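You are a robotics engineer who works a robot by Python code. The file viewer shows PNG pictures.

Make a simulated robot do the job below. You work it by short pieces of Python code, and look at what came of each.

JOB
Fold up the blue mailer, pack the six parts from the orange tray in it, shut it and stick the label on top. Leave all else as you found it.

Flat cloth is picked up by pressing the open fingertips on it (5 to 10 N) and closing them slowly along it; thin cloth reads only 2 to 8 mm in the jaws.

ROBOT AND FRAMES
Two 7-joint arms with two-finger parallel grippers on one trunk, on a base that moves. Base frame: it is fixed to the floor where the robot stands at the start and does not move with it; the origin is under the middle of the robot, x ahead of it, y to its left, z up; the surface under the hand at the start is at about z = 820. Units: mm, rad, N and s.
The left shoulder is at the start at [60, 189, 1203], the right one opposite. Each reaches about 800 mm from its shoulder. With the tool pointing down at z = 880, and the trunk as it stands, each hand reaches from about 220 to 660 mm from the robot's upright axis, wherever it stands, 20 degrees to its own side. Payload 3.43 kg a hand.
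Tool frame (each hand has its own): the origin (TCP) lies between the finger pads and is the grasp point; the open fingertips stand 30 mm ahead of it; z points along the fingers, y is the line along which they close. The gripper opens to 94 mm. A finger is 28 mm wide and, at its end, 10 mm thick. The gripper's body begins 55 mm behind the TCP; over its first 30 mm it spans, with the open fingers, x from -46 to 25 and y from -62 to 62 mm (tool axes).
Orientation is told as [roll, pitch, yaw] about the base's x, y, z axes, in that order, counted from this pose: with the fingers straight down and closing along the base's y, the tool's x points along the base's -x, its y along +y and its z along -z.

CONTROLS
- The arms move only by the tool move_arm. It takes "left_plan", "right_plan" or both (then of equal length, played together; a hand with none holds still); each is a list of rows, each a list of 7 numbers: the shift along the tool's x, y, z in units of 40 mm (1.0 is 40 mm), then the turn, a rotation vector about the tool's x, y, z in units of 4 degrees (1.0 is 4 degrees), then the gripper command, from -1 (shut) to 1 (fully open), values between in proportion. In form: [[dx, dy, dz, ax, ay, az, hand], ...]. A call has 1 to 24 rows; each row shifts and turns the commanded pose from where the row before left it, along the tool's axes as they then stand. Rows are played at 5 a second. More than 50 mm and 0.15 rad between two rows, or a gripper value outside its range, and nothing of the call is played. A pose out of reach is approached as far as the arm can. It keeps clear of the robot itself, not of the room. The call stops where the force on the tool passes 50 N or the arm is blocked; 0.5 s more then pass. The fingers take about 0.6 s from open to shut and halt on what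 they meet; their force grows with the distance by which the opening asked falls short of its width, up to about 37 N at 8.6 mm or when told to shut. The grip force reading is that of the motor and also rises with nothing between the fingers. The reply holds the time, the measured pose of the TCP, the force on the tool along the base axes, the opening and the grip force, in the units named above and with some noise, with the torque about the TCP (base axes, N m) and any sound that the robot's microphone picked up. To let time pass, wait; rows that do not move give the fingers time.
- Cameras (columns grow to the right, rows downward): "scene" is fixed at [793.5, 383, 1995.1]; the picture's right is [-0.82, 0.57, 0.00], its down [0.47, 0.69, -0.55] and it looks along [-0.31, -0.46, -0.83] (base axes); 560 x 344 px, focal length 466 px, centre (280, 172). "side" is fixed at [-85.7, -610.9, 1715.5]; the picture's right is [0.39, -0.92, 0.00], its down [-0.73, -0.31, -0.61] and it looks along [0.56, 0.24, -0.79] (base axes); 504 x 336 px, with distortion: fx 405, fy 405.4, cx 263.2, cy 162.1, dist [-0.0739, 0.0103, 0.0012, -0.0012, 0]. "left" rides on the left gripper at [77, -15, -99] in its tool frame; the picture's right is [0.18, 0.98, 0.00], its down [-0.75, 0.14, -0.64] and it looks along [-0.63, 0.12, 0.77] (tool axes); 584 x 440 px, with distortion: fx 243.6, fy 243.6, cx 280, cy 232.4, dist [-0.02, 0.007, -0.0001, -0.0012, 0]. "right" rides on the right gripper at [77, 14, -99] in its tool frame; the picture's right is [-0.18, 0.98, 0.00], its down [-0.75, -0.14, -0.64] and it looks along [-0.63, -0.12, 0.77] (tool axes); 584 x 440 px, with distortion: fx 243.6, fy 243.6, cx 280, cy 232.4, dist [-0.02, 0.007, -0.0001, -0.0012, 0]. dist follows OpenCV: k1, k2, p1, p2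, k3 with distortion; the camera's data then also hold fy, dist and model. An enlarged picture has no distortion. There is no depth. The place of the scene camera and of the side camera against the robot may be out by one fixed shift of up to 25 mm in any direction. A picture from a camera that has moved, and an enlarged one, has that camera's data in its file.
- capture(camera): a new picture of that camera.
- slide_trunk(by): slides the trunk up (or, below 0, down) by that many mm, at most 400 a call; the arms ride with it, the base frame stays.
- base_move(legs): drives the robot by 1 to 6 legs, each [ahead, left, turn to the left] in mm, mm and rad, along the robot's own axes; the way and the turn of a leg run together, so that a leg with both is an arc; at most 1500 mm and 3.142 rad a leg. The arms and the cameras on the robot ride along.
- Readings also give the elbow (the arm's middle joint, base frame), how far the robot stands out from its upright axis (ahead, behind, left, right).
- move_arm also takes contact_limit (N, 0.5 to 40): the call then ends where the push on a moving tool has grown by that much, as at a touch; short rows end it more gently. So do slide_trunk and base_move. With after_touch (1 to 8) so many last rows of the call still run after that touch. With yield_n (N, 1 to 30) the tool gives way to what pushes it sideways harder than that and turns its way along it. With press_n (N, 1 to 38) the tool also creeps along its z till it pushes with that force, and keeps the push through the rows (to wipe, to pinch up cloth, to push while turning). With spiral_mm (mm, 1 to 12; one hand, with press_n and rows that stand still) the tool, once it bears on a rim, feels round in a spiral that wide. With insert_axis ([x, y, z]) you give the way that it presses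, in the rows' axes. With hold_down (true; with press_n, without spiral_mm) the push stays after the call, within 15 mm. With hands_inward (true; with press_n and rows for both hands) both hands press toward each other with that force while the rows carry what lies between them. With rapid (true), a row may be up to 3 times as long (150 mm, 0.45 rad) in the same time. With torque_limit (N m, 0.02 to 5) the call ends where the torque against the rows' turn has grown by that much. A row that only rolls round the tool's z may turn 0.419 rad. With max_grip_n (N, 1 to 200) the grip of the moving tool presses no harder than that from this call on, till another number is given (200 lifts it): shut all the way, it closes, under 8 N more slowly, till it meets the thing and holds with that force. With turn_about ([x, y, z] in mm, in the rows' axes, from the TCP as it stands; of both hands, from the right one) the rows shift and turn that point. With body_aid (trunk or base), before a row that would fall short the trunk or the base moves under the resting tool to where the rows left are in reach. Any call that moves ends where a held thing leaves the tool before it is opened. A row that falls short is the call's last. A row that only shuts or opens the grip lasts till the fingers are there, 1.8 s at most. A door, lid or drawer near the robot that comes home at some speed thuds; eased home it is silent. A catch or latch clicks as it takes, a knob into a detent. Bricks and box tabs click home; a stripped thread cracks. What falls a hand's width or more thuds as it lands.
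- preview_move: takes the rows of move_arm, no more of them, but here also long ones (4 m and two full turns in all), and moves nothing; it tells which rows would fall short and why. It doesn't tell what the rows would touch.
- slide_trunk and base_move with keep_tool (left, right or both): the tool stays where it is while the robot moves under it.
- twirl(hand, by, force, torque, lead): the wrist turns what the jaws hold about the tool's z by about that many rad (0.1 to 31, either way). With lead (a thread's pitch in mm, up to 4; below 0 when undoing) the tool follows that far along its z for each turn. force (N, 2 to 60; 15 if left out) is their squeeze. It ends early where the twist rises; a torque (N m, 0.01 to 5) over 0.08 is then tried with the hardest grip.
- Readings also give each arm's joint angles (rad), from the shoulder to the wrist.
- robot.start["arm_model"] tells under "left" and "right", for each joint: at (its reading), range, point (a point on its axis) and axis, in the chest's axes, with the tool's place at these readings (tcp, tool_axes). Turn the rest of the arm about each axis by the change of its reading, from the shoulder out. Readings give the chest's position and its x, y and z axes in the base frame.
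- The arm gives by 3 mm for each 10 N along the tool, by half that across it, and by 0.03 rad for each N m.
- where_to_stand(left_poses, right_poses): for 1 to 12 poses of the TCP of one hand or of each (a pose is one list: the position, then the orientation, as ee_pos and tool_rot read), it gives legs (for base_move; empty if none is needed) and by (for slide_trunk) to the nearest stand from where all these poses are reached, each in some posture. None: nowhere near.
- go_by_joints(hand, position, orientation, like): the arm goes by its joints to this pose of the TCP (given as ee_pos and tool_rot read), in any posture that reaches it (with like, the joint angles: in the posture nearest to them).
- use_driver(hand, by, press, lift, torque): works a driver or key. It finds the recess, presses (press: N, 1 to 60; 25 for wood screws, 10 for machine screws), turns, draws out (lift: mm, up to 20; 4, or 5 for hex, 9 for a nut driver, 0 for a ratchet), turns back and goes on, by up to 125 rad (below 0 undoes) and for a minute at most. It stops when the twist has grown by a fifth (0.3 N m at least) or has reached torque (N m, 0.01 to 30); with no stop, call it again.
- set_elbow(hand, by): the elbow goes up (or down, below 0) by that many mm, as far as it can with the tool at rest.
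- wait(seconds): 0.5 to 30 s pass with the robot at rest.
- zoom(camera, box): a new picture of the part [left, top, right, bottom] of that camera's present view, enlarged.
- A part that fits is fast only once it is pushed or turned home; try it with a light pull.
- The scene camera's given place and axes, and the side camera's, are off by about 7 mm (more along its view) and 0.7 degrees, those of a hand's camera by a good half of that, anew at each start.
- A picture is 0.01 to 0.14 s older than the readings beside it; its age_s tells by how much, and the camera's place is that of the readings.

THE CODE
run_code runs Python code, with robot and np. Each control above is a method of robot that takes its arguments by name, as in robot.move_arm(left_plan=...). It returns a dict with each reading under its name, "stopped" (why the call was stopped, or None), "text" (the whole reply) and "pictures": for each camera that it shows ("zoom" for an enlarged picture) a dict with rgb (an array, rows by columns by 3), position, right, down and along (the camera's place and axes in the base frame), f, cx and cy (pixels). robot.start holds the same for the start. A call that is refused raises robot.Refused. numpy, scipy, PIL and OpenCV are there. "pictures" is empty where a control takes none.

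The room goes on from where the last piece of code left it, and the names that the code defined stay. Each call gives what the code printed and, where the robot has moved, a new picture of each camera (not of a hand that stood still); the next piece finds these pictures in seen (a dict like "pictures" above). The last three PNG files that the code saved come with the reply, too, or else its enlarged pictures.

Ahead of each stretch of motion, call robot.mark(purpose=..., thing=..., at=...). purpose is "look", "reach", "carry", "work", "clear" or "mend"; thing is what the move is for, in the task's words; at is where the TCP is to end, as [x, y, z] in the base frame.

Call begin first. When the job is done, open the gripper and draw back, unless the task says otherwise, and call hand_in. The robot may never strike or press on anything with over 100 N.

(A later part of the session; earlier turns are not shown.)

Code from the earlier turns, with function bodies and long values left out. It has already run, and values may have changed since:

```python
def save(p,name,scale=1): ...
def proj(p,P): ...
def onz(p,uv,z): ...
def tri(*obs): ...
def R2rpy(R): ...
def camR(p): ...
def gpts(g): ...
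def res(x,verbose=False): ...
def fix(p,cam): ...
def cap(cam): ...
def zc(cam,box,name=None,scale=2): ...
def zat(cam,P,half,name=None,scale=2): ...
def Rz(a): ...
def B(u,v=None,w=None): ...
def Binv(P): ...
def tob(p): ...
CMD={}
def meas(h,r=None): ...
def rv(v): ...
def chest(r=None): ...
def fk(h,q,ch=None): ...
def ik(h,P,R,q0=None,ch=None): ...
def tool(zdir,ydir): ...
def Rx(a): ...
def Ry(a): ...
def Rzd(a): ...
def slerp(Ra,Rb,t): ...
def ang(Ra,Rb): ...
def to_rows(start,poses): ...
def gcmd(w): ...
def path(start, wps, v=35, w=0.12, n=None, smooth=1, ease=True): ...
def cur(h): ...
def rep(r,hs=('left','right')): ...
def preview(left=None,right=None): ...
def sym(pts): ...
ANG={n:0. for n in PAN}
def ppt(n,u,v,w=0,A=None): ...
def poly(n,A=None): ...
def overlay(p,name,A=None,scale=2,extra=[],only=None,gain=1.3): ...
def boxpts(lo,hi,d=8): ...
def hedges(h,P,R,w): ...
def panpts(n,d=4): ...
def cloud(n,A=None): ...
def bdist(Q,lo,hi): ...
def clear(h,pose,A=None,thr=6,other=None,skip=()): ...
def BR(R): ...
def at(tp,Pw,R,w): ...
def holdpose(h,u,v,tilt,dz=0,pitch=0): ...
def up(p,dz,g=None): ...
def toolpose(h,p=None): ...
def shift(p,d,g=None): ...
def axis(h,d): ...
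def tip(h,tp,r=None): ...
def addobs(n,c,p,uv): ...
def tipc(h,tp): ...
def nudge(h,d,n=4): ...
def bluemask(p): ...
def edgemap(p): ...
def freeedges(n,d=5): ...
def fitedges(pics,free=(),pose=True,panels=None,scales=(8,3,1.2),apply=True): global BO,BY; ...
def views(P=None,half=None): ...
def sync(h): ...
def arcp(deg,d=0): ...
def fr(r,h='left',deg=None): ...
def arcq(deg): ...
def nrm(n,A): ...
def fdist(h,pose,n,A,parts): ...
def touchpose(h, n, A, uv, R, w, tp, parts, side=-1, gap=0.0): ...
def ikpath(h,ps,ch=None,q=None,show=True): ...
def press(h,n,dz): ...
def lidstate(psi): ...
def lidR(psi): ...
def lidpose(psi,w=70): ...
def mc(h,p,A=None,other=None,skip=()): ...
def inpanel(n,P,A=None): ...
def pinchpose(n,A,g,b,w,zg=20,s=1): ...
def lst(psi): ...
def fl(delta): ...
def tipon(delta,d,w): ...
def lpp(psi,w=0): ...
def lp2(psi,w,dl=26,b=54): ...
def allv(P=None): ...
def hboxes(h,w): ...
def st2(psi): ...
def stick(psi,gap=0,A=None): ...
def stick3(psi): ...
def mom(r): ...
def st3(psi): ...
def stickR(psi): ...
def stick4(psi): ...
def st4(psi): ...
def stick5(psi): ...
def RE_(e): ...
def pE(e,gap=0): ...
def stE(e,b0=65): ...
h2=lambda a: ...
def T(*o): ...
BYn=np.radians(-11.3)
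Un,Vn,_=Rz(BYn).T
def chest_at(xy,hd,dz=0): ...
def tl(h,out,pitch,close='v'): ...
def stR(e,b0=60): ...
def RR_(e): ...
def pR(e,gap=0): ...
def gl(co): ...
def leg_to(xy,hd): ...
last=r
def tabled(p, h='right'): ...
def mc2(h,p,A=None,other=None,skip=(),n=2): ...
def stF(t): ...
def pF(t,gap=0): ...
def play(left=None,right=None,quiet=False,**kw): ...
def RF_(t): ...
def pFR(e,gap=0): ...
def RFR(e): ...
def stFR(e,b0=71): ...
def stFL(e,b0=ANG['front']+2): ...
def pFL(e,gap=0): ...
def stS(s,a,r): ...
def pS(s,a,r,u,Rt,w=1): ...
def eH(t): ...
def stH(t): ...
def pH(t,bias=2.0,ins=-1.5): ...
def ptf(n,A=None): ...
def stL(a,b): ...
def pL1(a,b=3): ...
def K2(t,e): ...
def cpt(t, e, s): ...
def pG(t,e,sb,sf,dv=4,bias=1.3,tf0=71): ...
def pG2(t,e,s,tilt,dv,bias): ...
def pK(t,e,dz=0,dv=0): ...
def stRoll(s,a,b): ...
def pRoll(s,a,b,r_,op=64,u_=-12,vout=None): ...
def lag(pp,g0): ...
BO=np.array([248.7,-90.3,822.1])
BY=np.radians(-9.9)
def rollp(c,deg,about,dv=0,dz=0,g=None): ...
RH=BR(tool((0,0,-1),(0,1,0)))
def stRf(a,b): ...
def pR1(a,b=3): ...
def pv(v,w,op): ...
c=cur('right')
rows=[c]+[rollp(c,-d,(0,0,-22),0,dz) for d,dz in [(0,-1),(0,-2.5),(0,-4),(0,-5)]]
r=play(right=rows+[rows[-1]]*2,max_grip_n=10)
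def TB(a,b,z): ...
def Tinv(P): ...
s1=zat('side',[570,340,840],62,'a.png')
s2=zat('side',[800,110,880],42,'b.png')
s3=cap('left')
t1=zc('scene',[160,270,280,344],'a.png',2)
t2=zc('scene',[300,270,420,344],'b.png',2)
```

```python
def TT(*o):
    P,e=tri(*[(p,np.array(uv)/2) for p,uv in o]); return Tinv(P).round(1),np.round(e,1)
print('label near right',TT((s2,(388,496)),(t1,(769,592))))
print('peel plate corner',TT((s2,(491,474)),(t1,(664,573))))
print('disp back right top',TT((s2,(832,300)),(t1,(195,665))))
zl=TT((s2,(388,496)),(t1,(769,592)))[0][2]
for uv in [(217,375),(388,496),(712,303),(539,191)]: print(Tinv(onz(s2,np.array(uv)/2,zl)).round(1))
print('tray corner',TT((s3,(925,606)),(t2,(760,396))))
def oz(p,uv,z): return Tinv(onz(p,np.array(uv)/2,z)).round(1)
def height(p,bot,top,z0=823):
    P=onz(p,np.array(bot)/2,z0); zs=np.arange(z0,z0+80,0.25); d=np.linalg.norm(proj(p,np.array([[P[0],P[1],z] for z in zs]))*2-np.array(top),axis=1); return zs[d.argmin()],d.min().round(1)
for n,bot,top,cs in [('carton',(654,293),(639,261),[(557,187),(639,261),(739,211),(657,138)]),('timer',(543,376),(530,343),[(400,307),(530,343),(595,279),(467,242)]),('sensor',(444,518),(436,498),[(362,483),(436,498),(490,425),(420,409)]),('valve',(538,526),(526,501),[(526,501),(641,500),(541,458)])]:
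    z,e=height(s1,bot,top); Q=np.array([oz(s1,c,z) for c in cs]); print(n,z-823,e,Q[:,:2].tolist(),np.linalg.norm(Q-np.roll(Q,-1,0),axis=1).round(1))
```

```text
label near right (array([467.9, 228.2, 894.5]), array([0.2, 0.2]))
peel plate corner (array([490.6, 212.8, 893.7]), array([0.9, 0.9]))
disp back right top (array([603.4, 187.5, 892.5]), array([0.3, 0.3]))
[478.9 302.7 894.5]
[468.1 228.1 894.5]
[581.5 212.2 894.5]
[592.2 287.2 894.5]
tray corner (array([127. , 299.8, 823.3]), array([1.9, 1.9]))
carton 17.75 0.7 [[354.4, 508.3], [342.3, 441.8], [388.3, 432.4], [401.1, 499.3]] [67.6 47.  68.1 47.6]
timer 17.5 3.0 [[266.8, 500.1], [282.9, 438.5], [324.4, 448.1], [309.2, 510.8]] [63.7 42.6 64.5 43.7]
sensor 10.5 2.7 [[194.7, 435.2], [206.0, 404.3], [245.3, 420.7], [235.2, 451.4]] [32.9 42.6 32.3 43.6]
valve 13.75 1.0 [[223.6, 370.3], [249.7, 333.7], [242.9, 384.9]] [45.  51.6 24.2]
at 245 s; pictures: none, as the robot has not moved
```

```python
def stL(phi,a=None,t=None,aL=None,aR=None):
    A=dict(ANG); A['lid']=phi+90-A['back']
    if a is not None: A['dustL']=A['dustR']=a
    if aL is not None: A['dustL']=aL
    if aR is not None: A['dustR']=aR
    if t is not None: A['tuck']=t
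    return A
def pFlap(s,A,h=112,x=42,lam=15,op=0):
    n='dustL' if s>0 else 'dustR'
    P=ppt(n,154.45+h,s*(114.07+x),-0.75,A); eh=ppt(n,155.45+h,s*(114.07+x),-0.75,A)-P; ex=ppt(n,154.45+h,s*(115.07+x),-0.75,A)-P
    l=np.radians(lam); z=-(np.cos(l)*eh+np.sin(l)*ex); X=np.cos(l)*ex-np.sin(l)*eh
    return at((0,0,30),P,np.stack([X,np.cross(z,X),z],1),op)
def chs(du,dv=0,dz=0):
    cp,cR=chest(); return cp-du*np.array([*Un[:2],0])+dv*np.array([*Vn[:2],0])+[0,0,dz],cR
seq=[(0,0),(0,45),(0,95),(20,95),(40,92),(55,90)]
for du in (0,50,100):
  for h,s in (('left',1),('right',-1)):
    print(du,h); ikpath(h,[pFlap(s,stL(*q),h=105) for q in seq],chs(du,-27))
for q in seq: print(q,mc2('right',pFlap(-1,stL(*q),h=105,op=3),stL(*q),pFlap(1,stL(*q),h=105),skip=('dustR',),n=5))
```

```text
0 left
   [ 84. 164. 206.] [ 0.07  0.94 -0.11  1.49  0.35  0.87 -1.84] 0.0
   [ 49. 149. 206.] [ 0.    0.73 -0.04  1.84  0.41  0.46 -1.12] 0.0
   [ 34. 110. 206.] [-0.2   0.63  0.08  1.86 -0.25  0.33  0.55] 0.0
   [ -8. 110. 181.] [-0.29  0.57  0.19  2.23  0.46 -0.47 -0.07] 0.0
   [-40. 112. 143.] [-0.39  0.72  0.5   2.23  0.37 -1.24  0.16] 0.0
   [-54. 114. 108.] [-0.46  0.97  0.67  2.03  0.46 -1.7   0.24] 0.0
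0 right
   [  84. -164.  206.] [ 0.04  0.88  0.08  1.3   0.33  0.93 -1.85] 0.0
   [  49. -149.  206.] [-0.01  0.65  0.17  1.66  0.39  0.51 -1.13] 0.0
   [  34. -110.  206.] [-0.21  0.52  0.31  1.68 -0.19  0.38  0.44] 0.0
   [  -8. -110.  181.] [-0.28  0.44  0.42  2.07  0.42 -0.41 -0.1 ] 0.0
   [ -40. -112.  143.] [-0.35  0.54  0.75  2.06  0.29 -1.16  0.1 ] 0.0
   [ -54. -114.  108.] [-0.39  0.79  0.94  1.84  0.34 -1.62  0.15] 0.0
50 left
   [ 84. 164. 206.] [ 0.06  1.1  -0.21  1.31  0.32  0.93 -1.78] 10.9
   [ 49. 149. 206.] [ 0.    0.9  -0.15  1.64  0.33  0.59 -1.02] 0.0
   [ 34. 110. 206.] [-0.18  0.83 -0.11  1.73 -0.18  0.45  0.45] 0.0
   [ -8. 110. 181.] [-0.25  0.73 -0.01  2.15  0.54 -0.36 -0.19] 0.0
   [-40. 112. 143.] [-0.31  0.85  0.24  2.23  0.32 -1.12  0.1 ] 0.0
   [-54. 114. 108.] [-0.36  1.09  0.38  2.08  0.37 -1.6   0.15] 0.0
50 right
   [  84. -164.  206.] [ 0.03  1.12 -0.21  1.27  0.32  0.93 -1.81] 17.1
   [  49. -149.  206.] [-0.01  0.93 -0.15  1.58  0.32  0.63 -1.05] 0.0
   [  34. -110.  206.] [-0.19  0.85 -0.11  1.69 -0.14  0.47  0.36] 0.0
   [  -8. -110.  181.] [-0.24  0.73  0.01  2.11  0.44 -0.33 -0.17] 0.0
   [ -40. -112.  143.] [-0.28  0.84  0.25  2.2   0.24 -1.11  0.07] 0.0
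   [ -54. -114.  108.] [-0.31  1.08  0.4   2.06  0.26 -1.6   0.11] 0.0
100 left
   [ 84. 164. 206.] [ 0.05  1.19 -0.21  1.12  0.31  0.93 -1.75] 30.7
   [ 49. 149. 206.] [ 0.    1.05 -0.17  1.35  0.27  0.74 -0.94] 0.0
   [ 34. 110. 206.] [-0.16  0.97 -0.14  1.47 -0.13  0.6   0.38] 0.0
   [ -8. 110. 181.] [-0.22  0.15  1.3   0.96 -0.86  0.22  1.14] 0.0
   [-40. 112. 143.] [-0.26  0.07  1.63  1.   -2.65  0.55  2.92] 0.0
   [-54. 114. 108.] [-0.32  0.33  1.63  0.93 -2.69  0.93  2.97] 17.2
100 right
   [  84. -164.  206.] [ 0.03  1.21 -0.21  1.08  0.31  0.93 -1.78] 37.3
   [  49. -149.  206.] [-0.01  1.09 -0.18  1.27  0.26  0.8  -0.97] 0.0
   [  34. -110.  206.] [-0.17  0.99 -0.14  1.42 -0.1   0.62  0.3 ] 0.0
   [  -8. -110.  181.] [-0.21  0.85 -0.08  1.94  0.64 -0.21 -0.39] 0.0
   [ -40. -112.  143.] [-0.24  0.92  0.14  2.08  0.22 -0.96  0.03] 0.0
   [ -54. -114.  108.] [-0.26  1.12  0.26  1.98  0.21 -1.44  0.05] 0.0
(0, 0) bump/tuck 24 f+/lid 28 f-/lid 28 table 175 hands 266
(0, 45) bump/tuck 22 f+/lid 28 f-/lid 28 table 175 hands 216
(0, 95) bump/tuck 17 f+/lid 27 f-/lid 28 hands 110 table 175
(20, 95) bump/tuck 17 f+/lid 27 f-/lid 28 hands 110 table 150
(40, 92) bump/tuck 18 f+/lid 28 f-/lid 28 table 115 hands 121
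(55, 90) f-/outR 12 f-/spineR 12 f-/inR 12 f+/spineR 13 f+/inR 14
at 245 s; pictures: none, as the robot has not moved
```

```python
U,V,W=Rz(BY).T
cL=cur('left'); cR=cur('right')
mL=meas('left')[0]; mR=meas('right')[0]; print(Binv(mL),Binv(mR))
R1=(B(-12.3,-122.3,45),RH,-1.0); L1=(np.array([*cL[0][:2],mL[2]]),RH,-1.0)
d=27*np.array([*Vn[:2],0])+[0,0,22]
tgt=TB(282,85,822.1)
robot.mark(purpose='carry',thing='blue mailer: to the table beside the orange tray',at=[float(a) for a in tgt+(mL-BO)])
fr=[(0,0.04),(0.02,0.25),(0.2,0.6),(0.55,0.9),(0.87,1),(1,1)]
pl=[shift(L1,[d[0]*a,d[1]*a,d[2]*b]) for a,b in fr]; pr=[shift(R1,[d[0]*a,d[1]*a,d[2]*b]) for a,b in fr]
pr[0]=(pr[0][0],slerp(cR[1],RH,0.7),-1.0)
r=play(left=pl,right=pr,max_grip_n=20)
xy=TB(-190,85,0)[:2]; leg=leg_to(xy,-0.198); print(leg)
```

```text
[-12.3  121.63  56.4 ] [ -12.61 -124.12   44.8 ]
t 247.1 stopped: None {"left joints allow a turn about the tool's z of": [3.142, -2.618], "right joints allow a turn about the tool's z of": [2.793, -3.142], 'stops so far': '2, the hardest at 70 N'}
  left P [264.1  60.3 899.6] cmd-P [ 0.31 -0.84  0.9 ] dR 0.9 F [-0.3, 0.0, 1.2] T [-0.09, -0.02, -0.1] w 13.3 17.1 q [-0.17  0.96  0.06  1.81 -0.04  0.32  0.23]
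  right P [ 221.8 -182.6  889.9] cmd-P [ 1.7   1.82 -0.8 ] dR 0.2 F [0.7, 1.0, -1.7] T [-0.12, 0.11, -0.16] w 13.5 18.1 q [-0.17  0.74  0.56  1.45  0.    0.39  0.14]
[232.88912357535744, 95.83327362728518, 0.0]
at 247 s; pictures: scene, right, left, side
```

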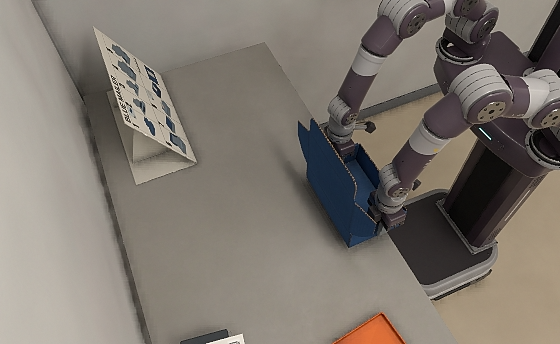

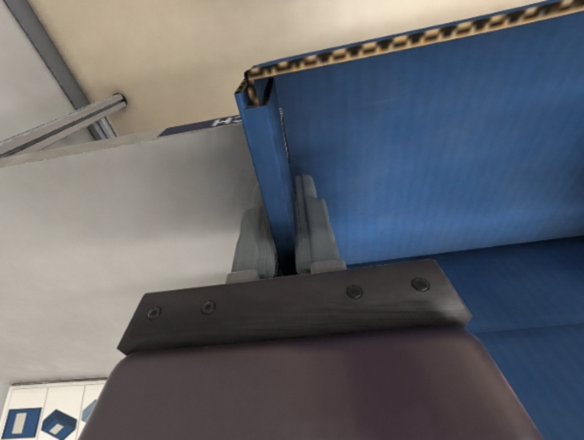

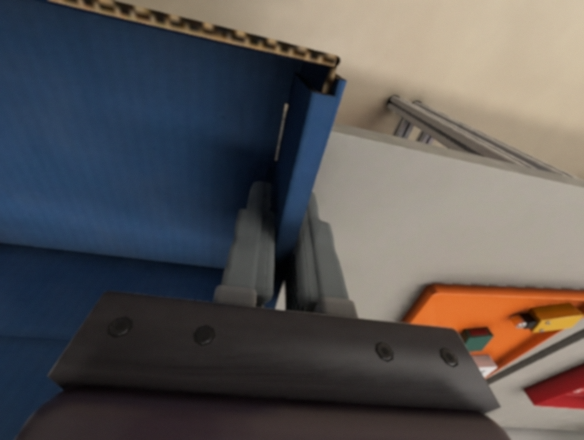

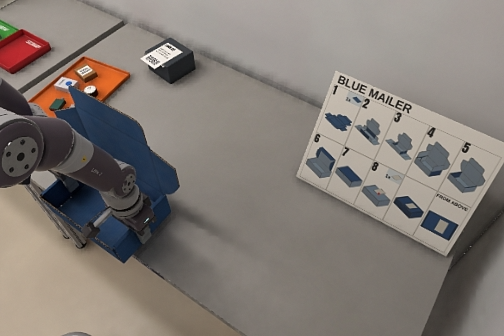

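```python
b0=last['robot x, y, heading']; hb=Binv(meas('left')[0]-d)
r=robot.base_move(legs=[leg]); last=r; print(r['text'][:300]); print(r['robot x, y, heading'])
b1=r['robot x, y, heading']; Rb=Rz(b1[2]-b0[2])
def mvb(P): return Rb@(np.array(P)-[b0[0],b0[1],0])+[b1[0],b1[1],0]
for h in CMD: CMD[h]=(mvb(CMD[h][0]),Rb@CMD[h][1])
rep(r)
BO=mvb(BO+[d[0],d[1],0]); BY=BY+b1[2]-b0[2]; U,V,W=Rz(BY).T
print(Tinv(BO))
if r['stopped'] is None and max(abs(np.array(r['left_force'])).max(),abs(np.array(r['right_force'])).max())<8:
    pl=[shift(cur('left'),[0,0,-z]) for z in (7,15,20,22,23)]; pr=[shift(cur('right'),[0,0,-z]) for z in (7,15,20,22,23)]
    r=play(left=pl,right=pr)
```

```text
time_s: 249.0
left_ee_pos: [505.2, 104.2, 901.7]
left_tool_rot: [0.014, 0.004, -0.176]
left_force: [-0.7, -0.3, 1.2]
left_ft_torque: [-0.1, 0.06, -0.02]
left_gripper_width: 13.3
left_grasp_force: 17.3
left_joint angles: [-0.169, 0.955, 0.061, 1.819, -0.038, 0.314, 0.236]
left_elbow: [397.5, 144.6, 1
[40.3, 79.8, -0.206]
t 249.0 stopped: None {'stops so far': '2, the hardest at 70 N'}
  left P [505.2 104.2 901.7] cmd-P [ 6.73  0.79 -1.2 ] dR 0.8 F [-0.7, -0.3, 1.2] T [-0.1, 0.06, -0.02] w 13.3 17.3 q [-0.17  0.95  0.06  1.82 -0.04  0.31  0.24]
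  right P [ 460.4 -135.5  891.5] cmd-P [ 8.7   0.58 -2.4 ] dR 0.3 F [1.5, -0.5, -1.7] T [-0.24, 0.03, -0.18] w 13.5 18.8 q [-0.17  0.74  0.56  1.45  0.    0.38  0.13]
[282.25  82.14 822.1 ]
t 250.3 stopped: None {"left joints allow a turn about the tool's z of": [3.142, -2.618], "right joints allow a turn about the tool's z of": [2.793, -3.142], 'stops so far': '2, the hardest at 70 N'}
  left P [508.4 105.3 878.5] cmd-P [ 3.53 -0.31 -1.  ] dR 0.7 F [0.9, 1.9, 5.4] T [0.03, 0.24, -0.02] w 13.3 17.7 q [-0.17  1.01  0.07  1.78 -0.04  0.28  0.24]
  right P [ 463.8 -136.5  867.1] cmd-P [ 5.3   1.58 -1.  ] dR 0.5 F [0.0, -1.8, -1.7] T [-0.06, 0.07, -0.12] w 13.5 18.4 q [-0.17  0.81  0.57  1.41  0.02  0.35  0.11]
at 250 s; pictures: scene, right, left, side
```

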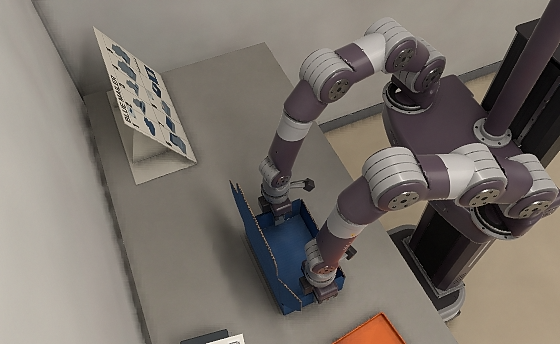

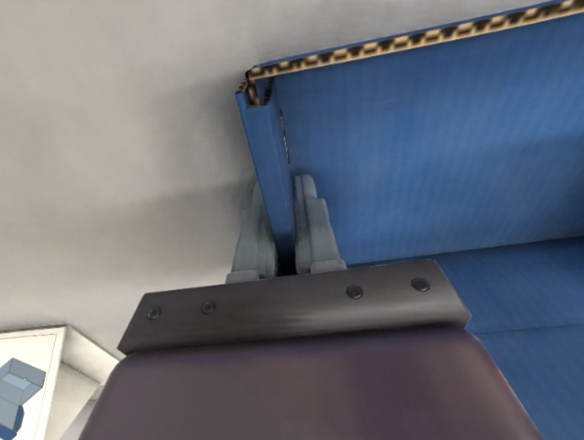

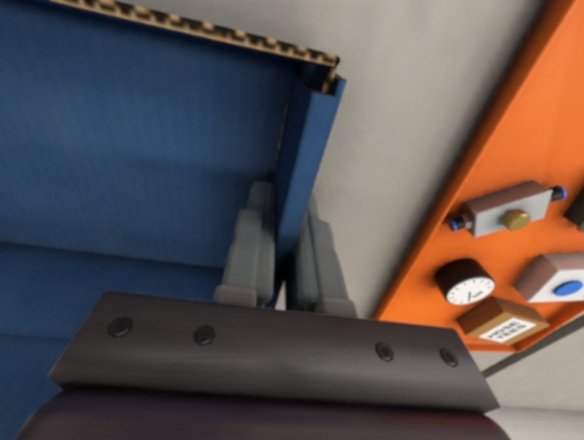

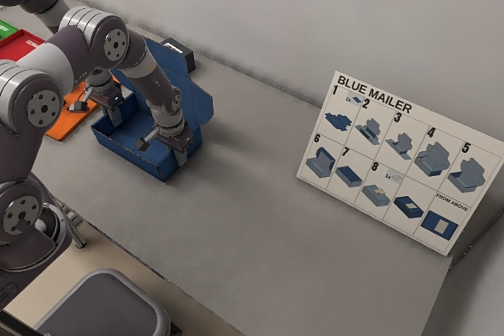

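```python
print(last['robot x, y, heading'], toolpose('left')[0], toolpose('right')[0], last['chest position'], last['chest axes'])
sync('left'); sync('right')
BO=BO+[-4,0,0]
def allv2(): return [zat('scene',B(20,0,70),85),zat('side',B(20,0,70),85),cap('left'),cap('right')]
ps=allv2()
A=fitedges(ps,free=('front','back','lid','dustL','dustR','tuck'))
U,V,W=Rz(BY).T
overlay(ps[0],'a.png'); overlay(ps[1],'b.png')
LP0=zc('left',[420,160,584,360],'c.png',2)
```

```text
[40.2, 79.8, -0.206] [506.09 105.23 879.46] [ 465.03 -135.77  868.57] [38.7, 75.3, 1207.2] [[0.9785, -0.2061, -0.0022], [0.2061, 0.9785, 0.0001], [0.0021, -0.0006, 1.0]]
fit [495.53 -17.85 822.1 ] -10.24 {'front': np.float64(88.3), 'back': np.float64(86.9), 'lid': np.float64(2.5), 'dustL': np.float64(23.8), 'dustR': np.float64(-0.4), 'tuck': np.float64(-0.6)} inliers 578 of 1563
at 250 s; pictures: a.png, b.png, c.png
```

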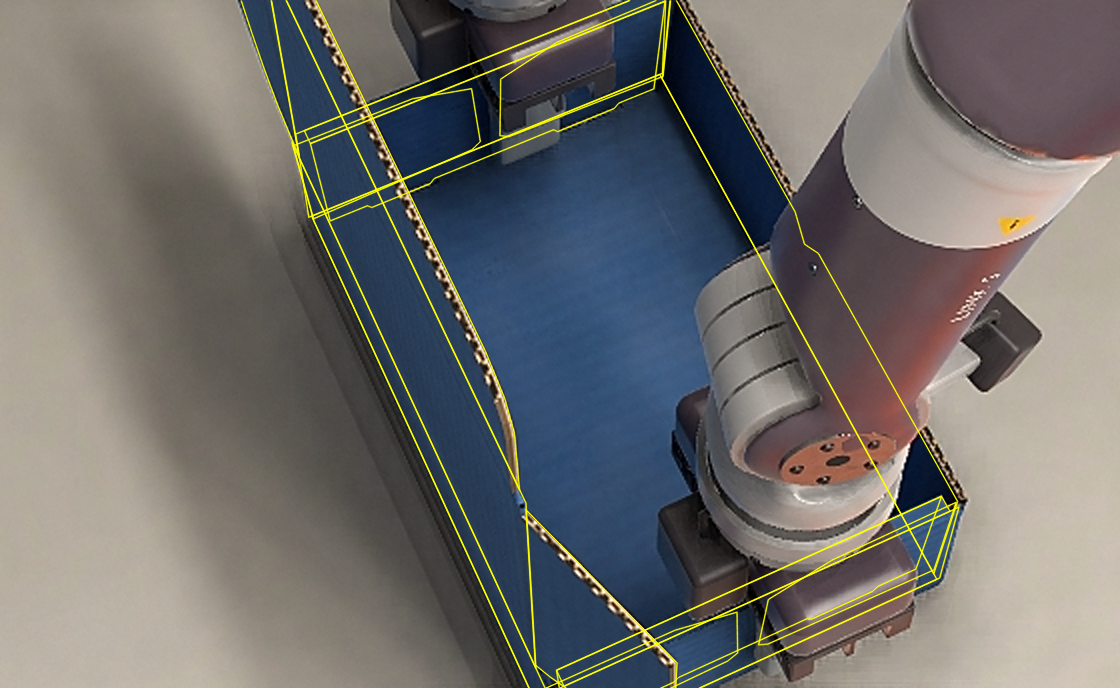

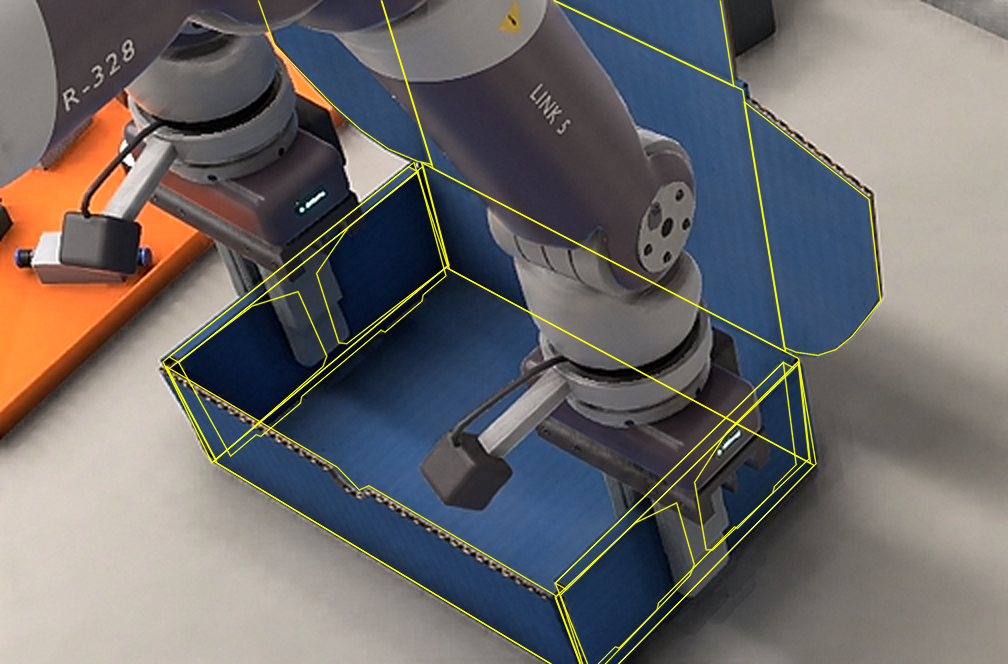

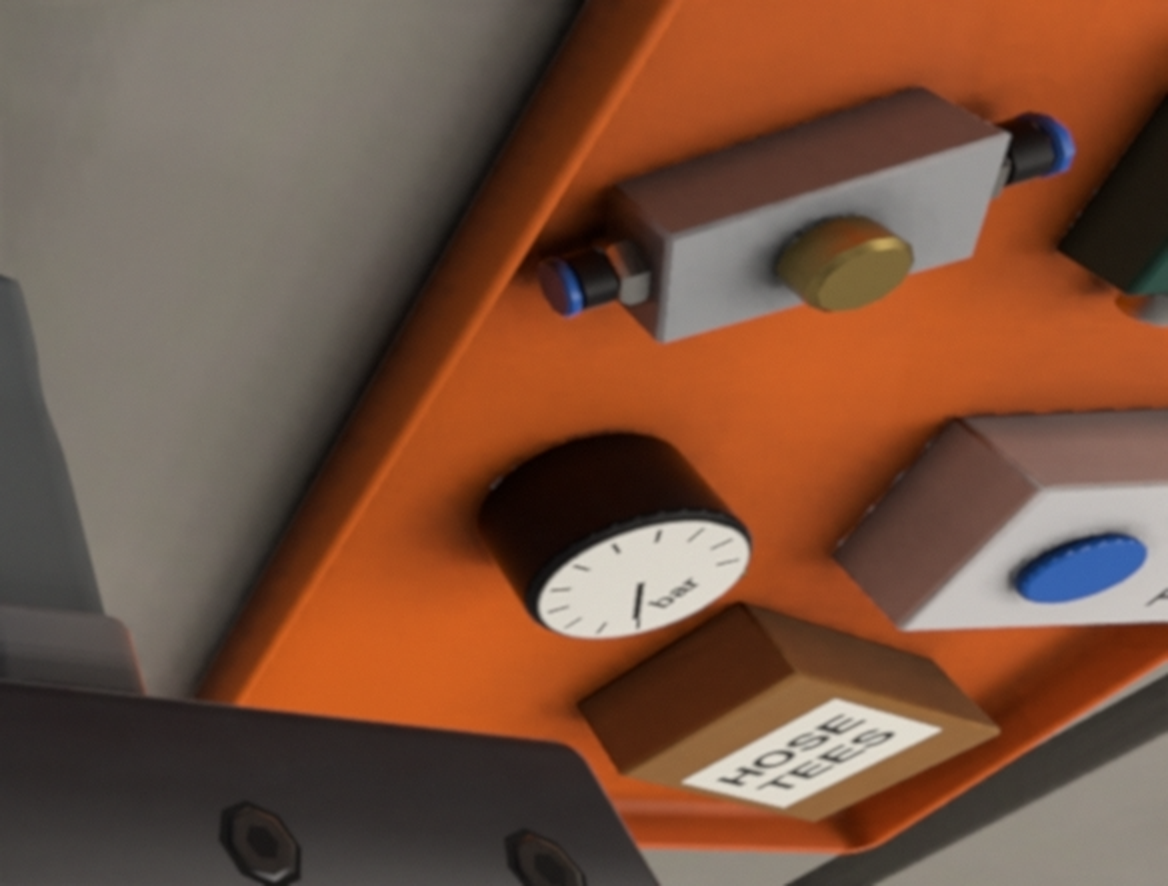

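```python
def TW(*o):
    P,e=tri(*[(p,np.array(uv)/2) for p,uv in o]); print(Tinv(P).round(1),np.round(e,1)); return P
print('carton'); Qc=[TW((s1,a),(LP0,b)) for a,b in [((639,261),(797,672)),((557,187),(998,731)),((657,138),(812,820)),((739,211),(622,775))]]
TW((s1,(654,293)),(LP0,(741,603)))
print('timer'); Qt=[TW((s1,a),(LP0,b)) for a,b in [((530,343),(1040,487)),((595,279),(903,629)),((518,293),(1081,571))]]
TW((s1,(543,376)),(LP0,(958,418)))
print('valve'); Qv=[TW((s1,a),(LP0,b)) for a,b in [((526,501),(1008,135)),((541,458),(971,255)),((583,465),(858,273))]]
TW((s1,(538,526)),(LP0,(917,86)))
print('gauge'); Qg=TW((s1,(691,344)),(LP0,(644,580)))
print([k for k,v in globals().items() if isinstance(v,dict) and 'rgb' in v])
st=robot.start['pictures']; save(st['side'],'a.png',2)
```

```text
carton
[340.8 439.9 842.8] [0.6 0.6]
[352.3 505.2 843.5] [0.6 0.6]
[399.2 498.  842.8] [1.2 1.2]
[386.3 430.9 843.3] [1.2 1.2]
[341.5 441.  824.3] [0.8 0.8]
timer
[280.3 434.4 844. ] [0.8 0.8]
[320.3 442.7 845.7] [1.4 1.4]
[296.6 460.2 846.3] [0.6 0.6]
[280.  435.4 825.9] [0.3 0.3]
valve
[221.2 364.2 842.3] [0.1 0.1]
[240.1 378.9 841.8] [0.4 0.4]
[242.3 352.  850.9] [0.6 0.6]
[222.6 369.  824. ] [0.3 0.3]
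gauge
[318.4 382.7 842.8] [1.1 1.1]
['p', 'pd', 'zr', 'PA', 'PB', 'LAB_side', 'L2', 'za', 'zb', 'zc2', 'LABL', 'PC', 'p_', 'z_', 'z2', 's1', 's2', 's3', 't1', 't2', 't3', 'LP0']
at 250 s; pictures: a.png
```

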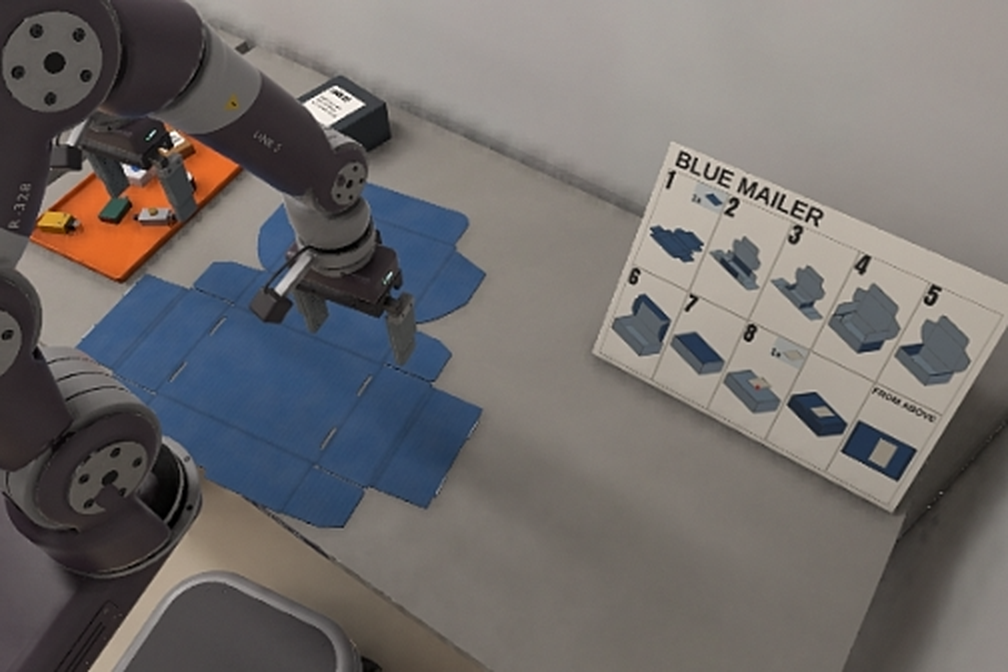

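```python
def RT(yaw,lean=0):
    # vertical tool, yaw (deg) from closing along the table's b; lean (deg) about y, wrist toward the camera side
    return Rz(BYn+np.radians(yaw))@np.array([[-1,0,0],[0,1,0],[0,0,-1.]])@rv(np.array([0,-np.radians(lean),0]))
def chk(h,ps,A=None,other=None,skip=(),step=1):
    best={}
    for i,p in enumerate(ps[::step]):
        o=other[min(i*step,len(other)-1)] if isinstance(other,list) else other
        for k,v in clear(h,p,A,14,o,skip).items():
            if k not in best or v<best[k][0]: best[k]=(v,i*step)
    print(h,'clearances',dict(sorted(best.items(),key=lambda kv:kv[1][0])[:8]))
RH=BR(tool((0,0,-1),(0,1,0)))
Pc=np.mean(Qc,0); print(Tinv(Pc),Binv(Pc))
cL=cur('left'); cR=cur('right')
gL=(np.array([Pc[0],Pc[1],824+3+30]),RT(-100.4),gcmd(66))
wl=[(cL[0]+[0,0,72],cL[1],gcmd(36)),(B(-12,215,138),slerp(cL[1],gL[1],0.4),gcmd(50)),(gL[0]+[0,0,70],gL[1],gcmd(66))]
fR=pFlap(-1,ANG,h=105,op=30); preR=(fR[0]-fR[1][:,2]*65,fR[1],fR[2])
wr=[(cR[0]+[0,0,85],cR[1],gcmd(36)),(B(0,-185,230),slerp(cR[1],preR[1],0.5),gcmd(32)),preR]
o1=[(cL[0],cL[1],gcmd(36))]*2; o2=[(cR[0],cR[1],gcmd(36))]*2
pl=path(o1[0],wl,v=38,w=0.135); pr=path(o2[0],wr,v=38,w=0.135,n=len(pl)); print(len(pl))
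chk('left',pl); chk('right',pr)
ikpath('left',[wl[-1],gL]); ikpath('right',[preR,fR])
preview(left=o1+pl,right=o2+pr)
```

```text
[369.64 468.49 843.07] [101.4  387.08  20.97]
17
left clearances {'f-/spineL': (11.3, 1), 'f-/inL': (11.3, 1), 'F-/spineL': (13.1, 0), 'F-/inL': (13.1, 0)}
right clearances {}
   [101. 387. 105.] [ 0.39  1.29 -0.14  1.14  0.    0.85 -2.13] 0.0
   [101. 387.  35.] [ 0.39  1.47 -0.13  1.01  0.    0.8  -2.13] 0.0
   [  88. -181.  269.] [ 0.07  0.87 -0.21  1.54  0.32  0.93 -1.86] 16.8
   [  87. -164.  206.] [ 0.05  1.01 -0.19  1.45  0.33  0.93 -1.86] 0.0
right hand would fall short: row 18, 19 (row 18: joint 6 at its end (1 is at the shoulder); short by 12.0 mm and 0.105 rad; another posture of the arm reaches the last pose; with body_aid the robot looks for a place from which the rows are in reach)
at 250 s; pictures: scene, side
```

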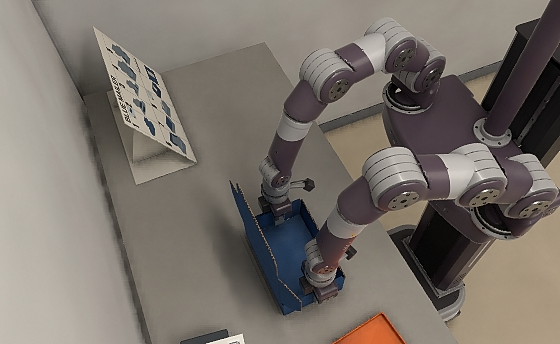

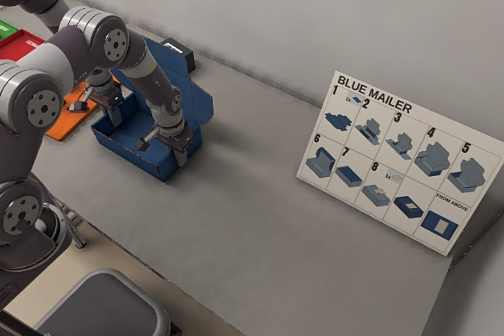

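```python
preR=(B(72,-232,190),fR[1],gcmd(34))
wr=[(cR[0]+[0,0,85],cR[1],gcmd(36)),(B(5,-185,165),slerp(cR[1],preR[1],0.45),gcmd(34)),preR]
pr=path(o2[0],wr,v=38,w=0.135,n=len(pl)); chk('right',pr); ikpath('right',[preR])
rr=preview(left=o1+pl,right=o2+pr)
if 'every row' in rr['text']:
    robot.mark(purpose='reach',thing='brown carton of hose tees in the orange tray',at=[float(a) for a in gL[0]])
    r=play(left=o1+pl,right=o2+pr)
    LP1=cap('left'); save(LP1,'a.png',2)
    S2=zat('side',[540,340,840],62,'b.png')
    zat('scene',B(20,0,40),85,'c.png')
```

```text
right clearances {}
   [  72. -232.  190.] [ 0.18  0.87  0.13  1.3   0.32  0.93 -1.99] 0.0
every row is in reach
t 255.3 stopped: None {"left joints allow a turn about the tool's z of": [0.873, -5.061], "right joints allow a turn about the tool's z of": [4.887, -1.047], 'stops so far': '2, the hardest at 70 N'}
  left P [664.  345.5 924.5] cmd-P [ 0.13 -0.45  2.5 ] dR 0.3 F [-0.3, 0.8, 0.2] T [0.02, -0.02, 0.01] w 66.2 0.1 q [ 0.39  1.27 -0.11  1.15 -0.    0.84 -2.13]
  right P [ 524.2 -258.9 1013.3] cmd-P [ 0.95 -0.05 -1.2 ] dR 0.2 F [0.3, 0.1, 0.7] T [0.0, -0.01, -0.02] w 34.3 0.0 q [ 0.19  0.74  0.39  1.15  0.31  0.95 -1.99]
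at 255 s; pictures: scene, right, left, side, a.png, b.png, c.png
```

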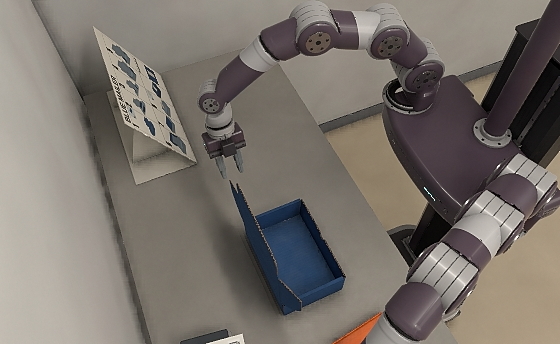

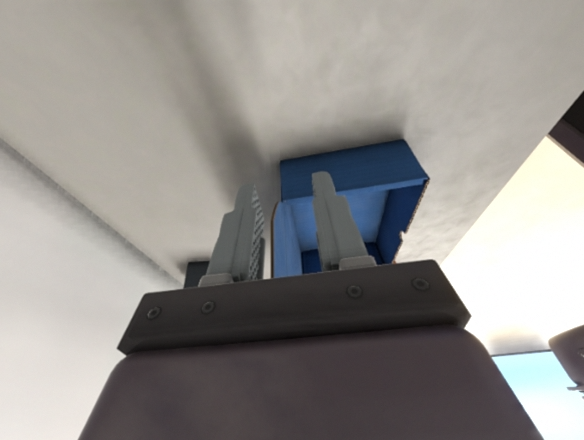

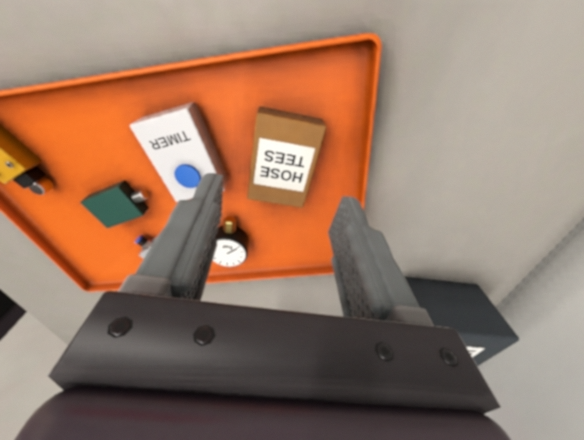

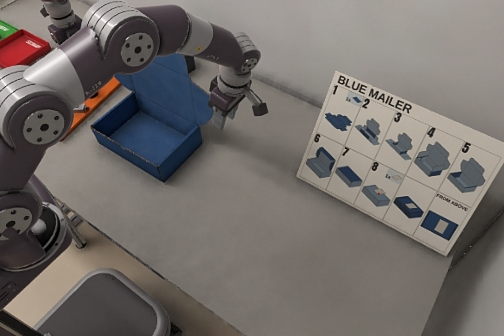

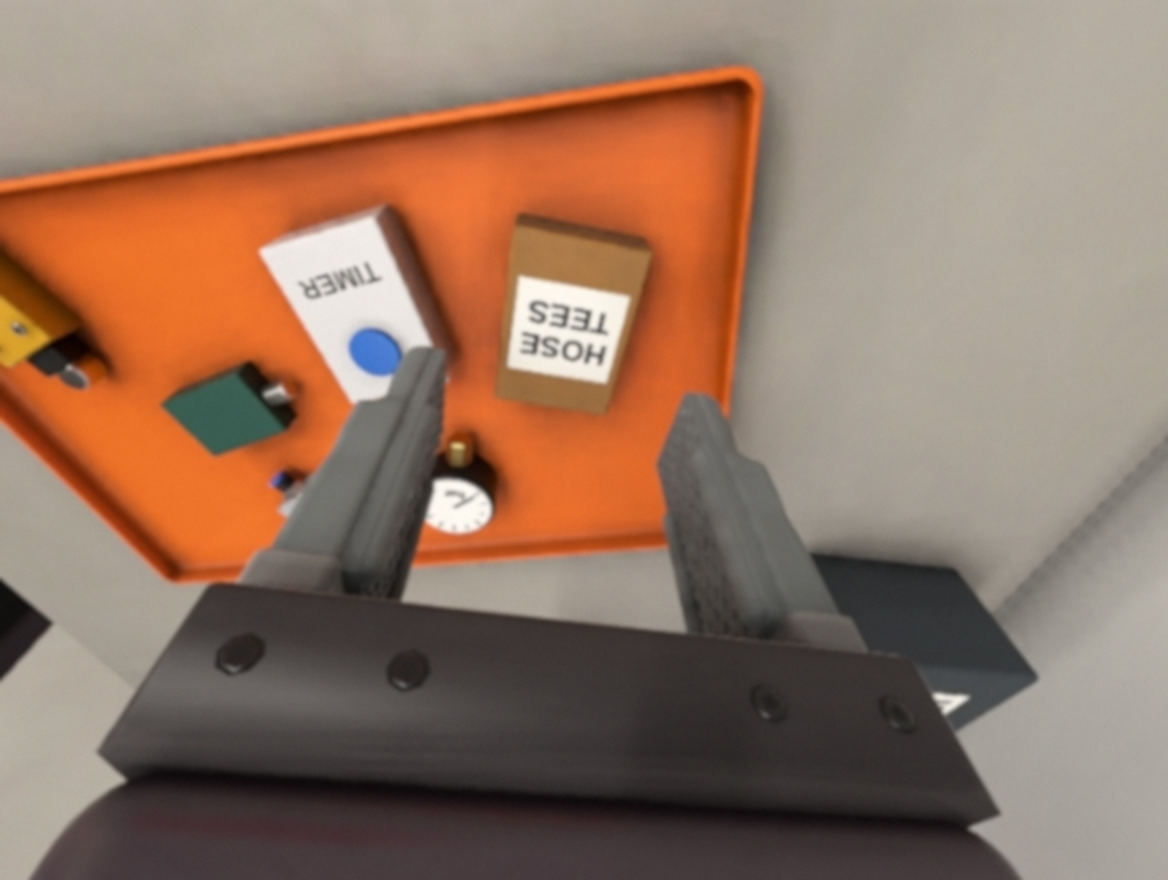

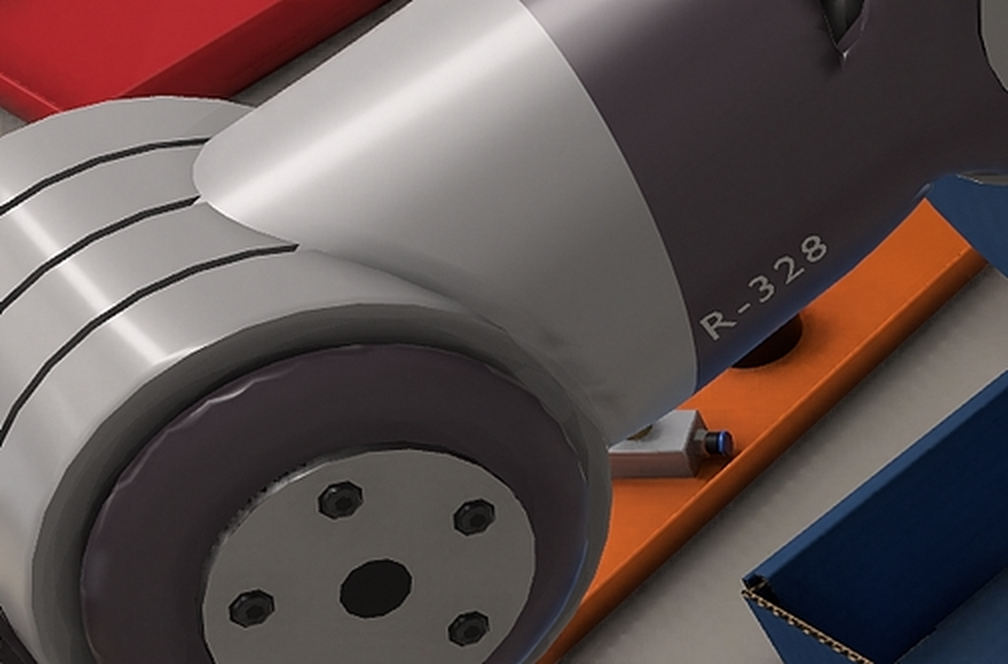

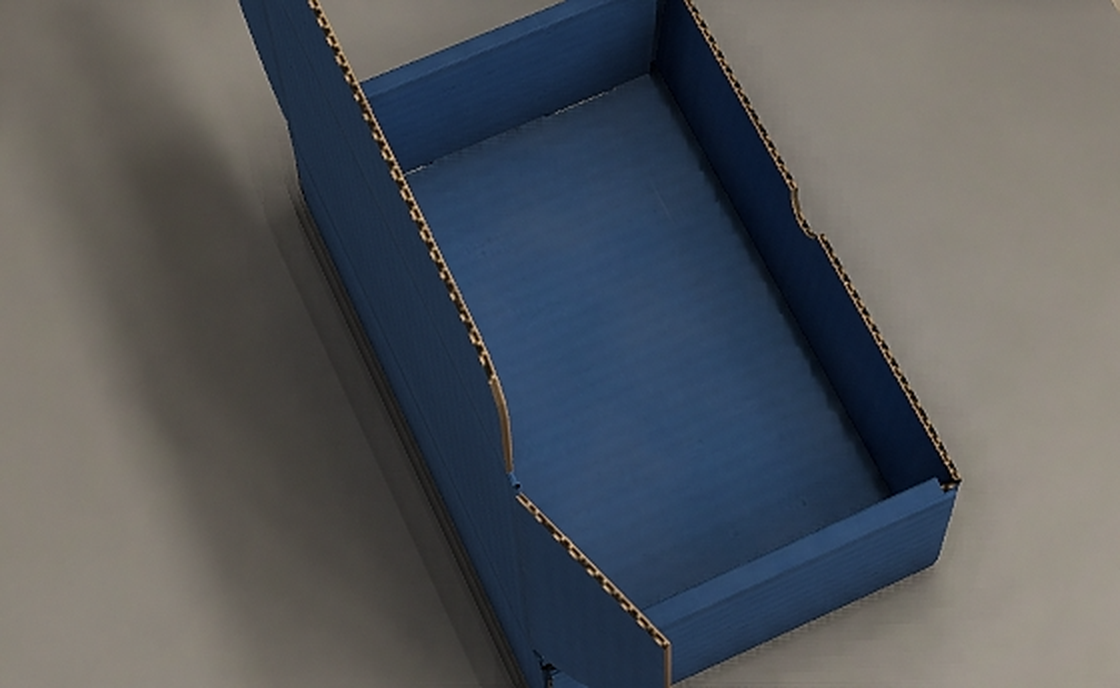

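```python
print('carton'); Qc=[TW((s1,a),(LP0,b),(LP1,c)) for a,b,c in [((639,261),(797,672),(497,396)),((557,187),(998,731),(515,225)),((657,138),(812,820),(651,250)),((739,211),(622,775),(606,413))]]
print([oz(LP1,c,843) for c in [(497,396),(515,225),(651,250),(606,413)]])
print('timer'); [TW((s1,a),(LP1,b)) for a,b in [((400,307),(260,251)),((467,242),(373,216)),((518,293),(375,351))]]
print('sensor'); Qs=[TW((s1,a),(LP1,b)) for a,b in [((362,483),(163,405)),((420,409),(239,370)),((490,425),(288,428)),((436,498),(216,454))]]
print('gauge'); TW((s1,(691,344)),(LP0,(644,580)),(LP1,(459,504))); print(oz(LP1,(460,444),834))
print('switch',[oz(LP1,c,844) for c in [(52,340),(8,367),(0,295)]],oz(LP1,(75,378),838))
print('valve',[oz(LP0,c,842) for c in [(669,236),(1008,135),(971,255),(663,340)]],oz(LP0,(556,284),833),oz(LP0,(1062,143),833))
ps=allv2()
A=fitedges(ps[:3]+[ps[3]],free=('front','back','lid','dustL','dustR','tuck'))
U,V,W=Rz(BY).T
overlay(ps[0],'a.png'); overlay(ps[1],'b.png')
```

```text
carton
[342.1 441.5 841.7] [0.5 1.  0.8]
[353.5 507.4 842.2] [0.7 0.8 0.2]
[400.  499.7 841.8] [1.4 1.1 0.4]
[388.3 433.3 841.7] [1.3 1.4 0.5]
[array([343., 442., 843.]), array([353.7, 507.6, 843. ]), array([399.4, 500.3, 843. ]), array([388.7, 434.1, 843. ])]
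timer
[265.9 498.5 841.9] [0.2 0.2]
[307.8 509.5 842. ] [0.7 0.7]
[297.9 462.5 844.5] [0.3 0.3]
sensor
[193.9 431.9 835.9] [0.4 0.4]
[234.6 449.  835.3] [0.2 0.2]
[244.7 419.1 834.8] [0.1 0.1]
[205.1 403.2 834.7] [0.4 0.4]
gauge
[318.5 381.3 843.8] [0.6 1.8 1.6]
[322.4 410.  834. ]
switch [array([174.4, 466.1, 844. ]), array([149.1, 454.3, 844. ]), array([167.1, 483.4, 844. ])] [166.  446.1 838. ]
valve [array([245.7, 330.6, 842. ]), array([221.5, 364.9, 842. ]), array([239.6, 378.3, 842. ]), array([263.6, 344.2, 842. ])] [262.1 329.4 833. ] [223.6 386.9 833. ]
fit [496.22 -17.18 822.1 ] -10.34 {'front': np.float64(87.2), 'back': np.float64(87.7), 'lid': np.float64(1.5), 'dustL': np.float64(24.8), 'dustR': np.float64(-1.1), 'tuck': np.float64(0.1)} inliers 525 of 1602
at 255 s; pictures: a.png, b.png
```

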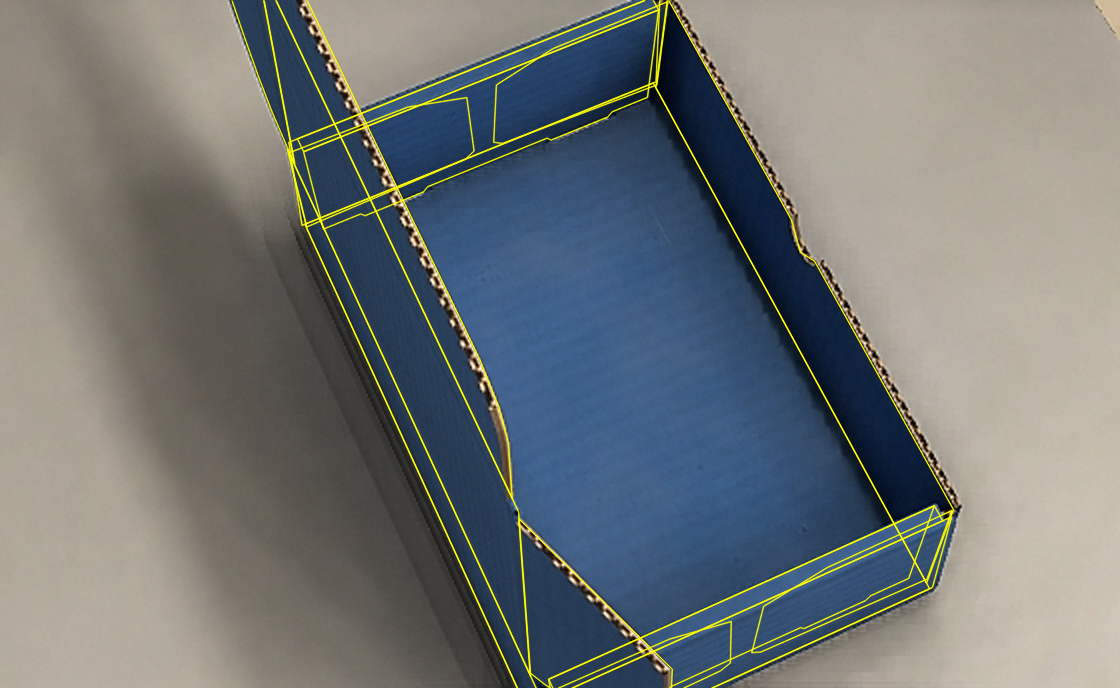

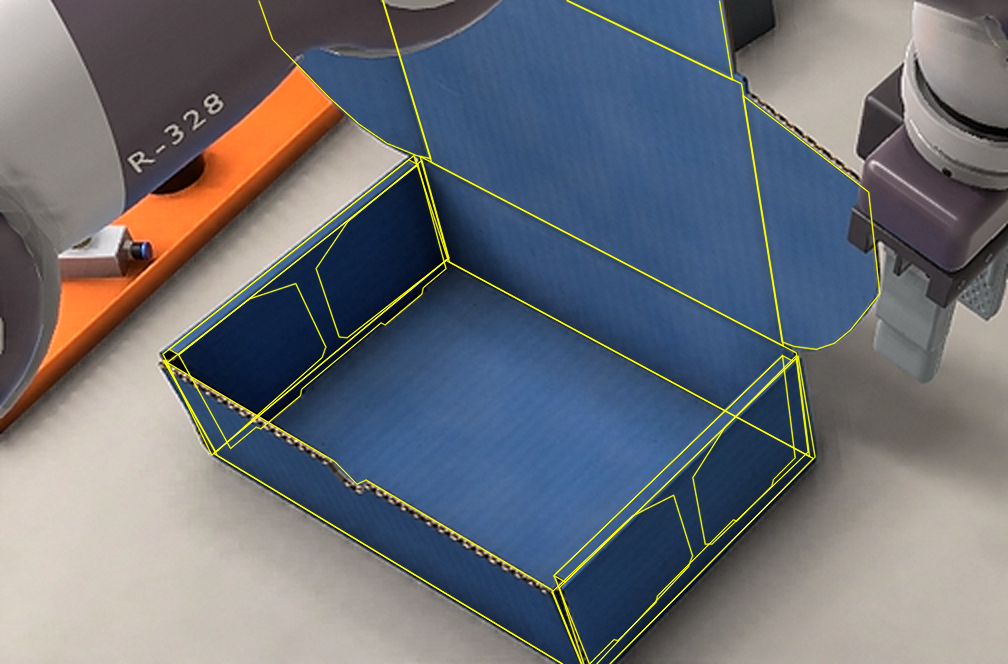

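```python
RH=BR(tool((0,0,-1),(0,1,0))); yb=np.degrees(BY-BYn)
def gpose(a,b,yaw,op,zt=826.5): return (TB(a,b,zt+30),RT(yaw),gcmd(op))
def slot(u,v,yaw,zt=826.5): P=B(u,v,0); return (np.array([P[0],P[1],zt+30-0.4]),RT(yaw+yb),-1.0)
def pick(g,thing):
    robot.mark(purpose='reach',thing=thing,at=[float(a) for a in g[0]])
    c=cur('left'); pp=path(c,[(g[0]+[0,0,28],g[1],g[2]),g],v=24,w=0.12)
    r=play(left=pp+[g,(g[0],g[1],-1.0)]); return r
def carrypath(c,s):
    q=Binv(s[0]); R1=slerp(c[1],s[1],0.6)
    return path(c,[(c[0]+[0,0,50],c[1],-1.0),(B(min(q[0],-8),225,126),R1,-1.0),(B(min(q[0],8),min(q[1]+45,95),128),s[1],-1.0),(s[0]+[0,0,72],s[1],-1.0),(s[0]+[0,0,22],s[1],-1.0)],v=44,w=0.14)+[(s[0]+[0,0,z],s[1],-1.0) for z in (10,3,0)]
gC=gpose(371,470.5,-100,61); sC=slot(26,-68,-90)
cp=carrypath((gC[0],gC[1],-1.0),sC); print(len(cp)); chk('left',[(p[0],p[1],gcmd(56)) for p in cp],other=cur('right')); ikpath('left',[gC,cp[-8],sC])
```

```text
18
left clearances {'f+/floor': (4.8, 17), 'f-/floor': (4.8, 17), 'f+/table': (5.5, 17), 'f-/table': (5.5, 17), 'body2/lid': (9.0, 17), 'body/lid': (10.7, 16), 'body2/dustL': (11.9, 7), 'body/dustL': (13.4, 7)}
   [102. 388.  34.] [ 0.39  1.45 -0.11  1.   -0.    0.79 -2.12] 0.0
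   [  5.  24. 128.] [-0.38  0.91  0.03  1.67 -0.    0.53 -1.18] 0.0
   [ 26. -68.  34.] [-0.53  1.31 -0.04  1.24 -0.    0.63 -1.01] 0.0
at 255 s; pictures: none, as the robot has not moved
```

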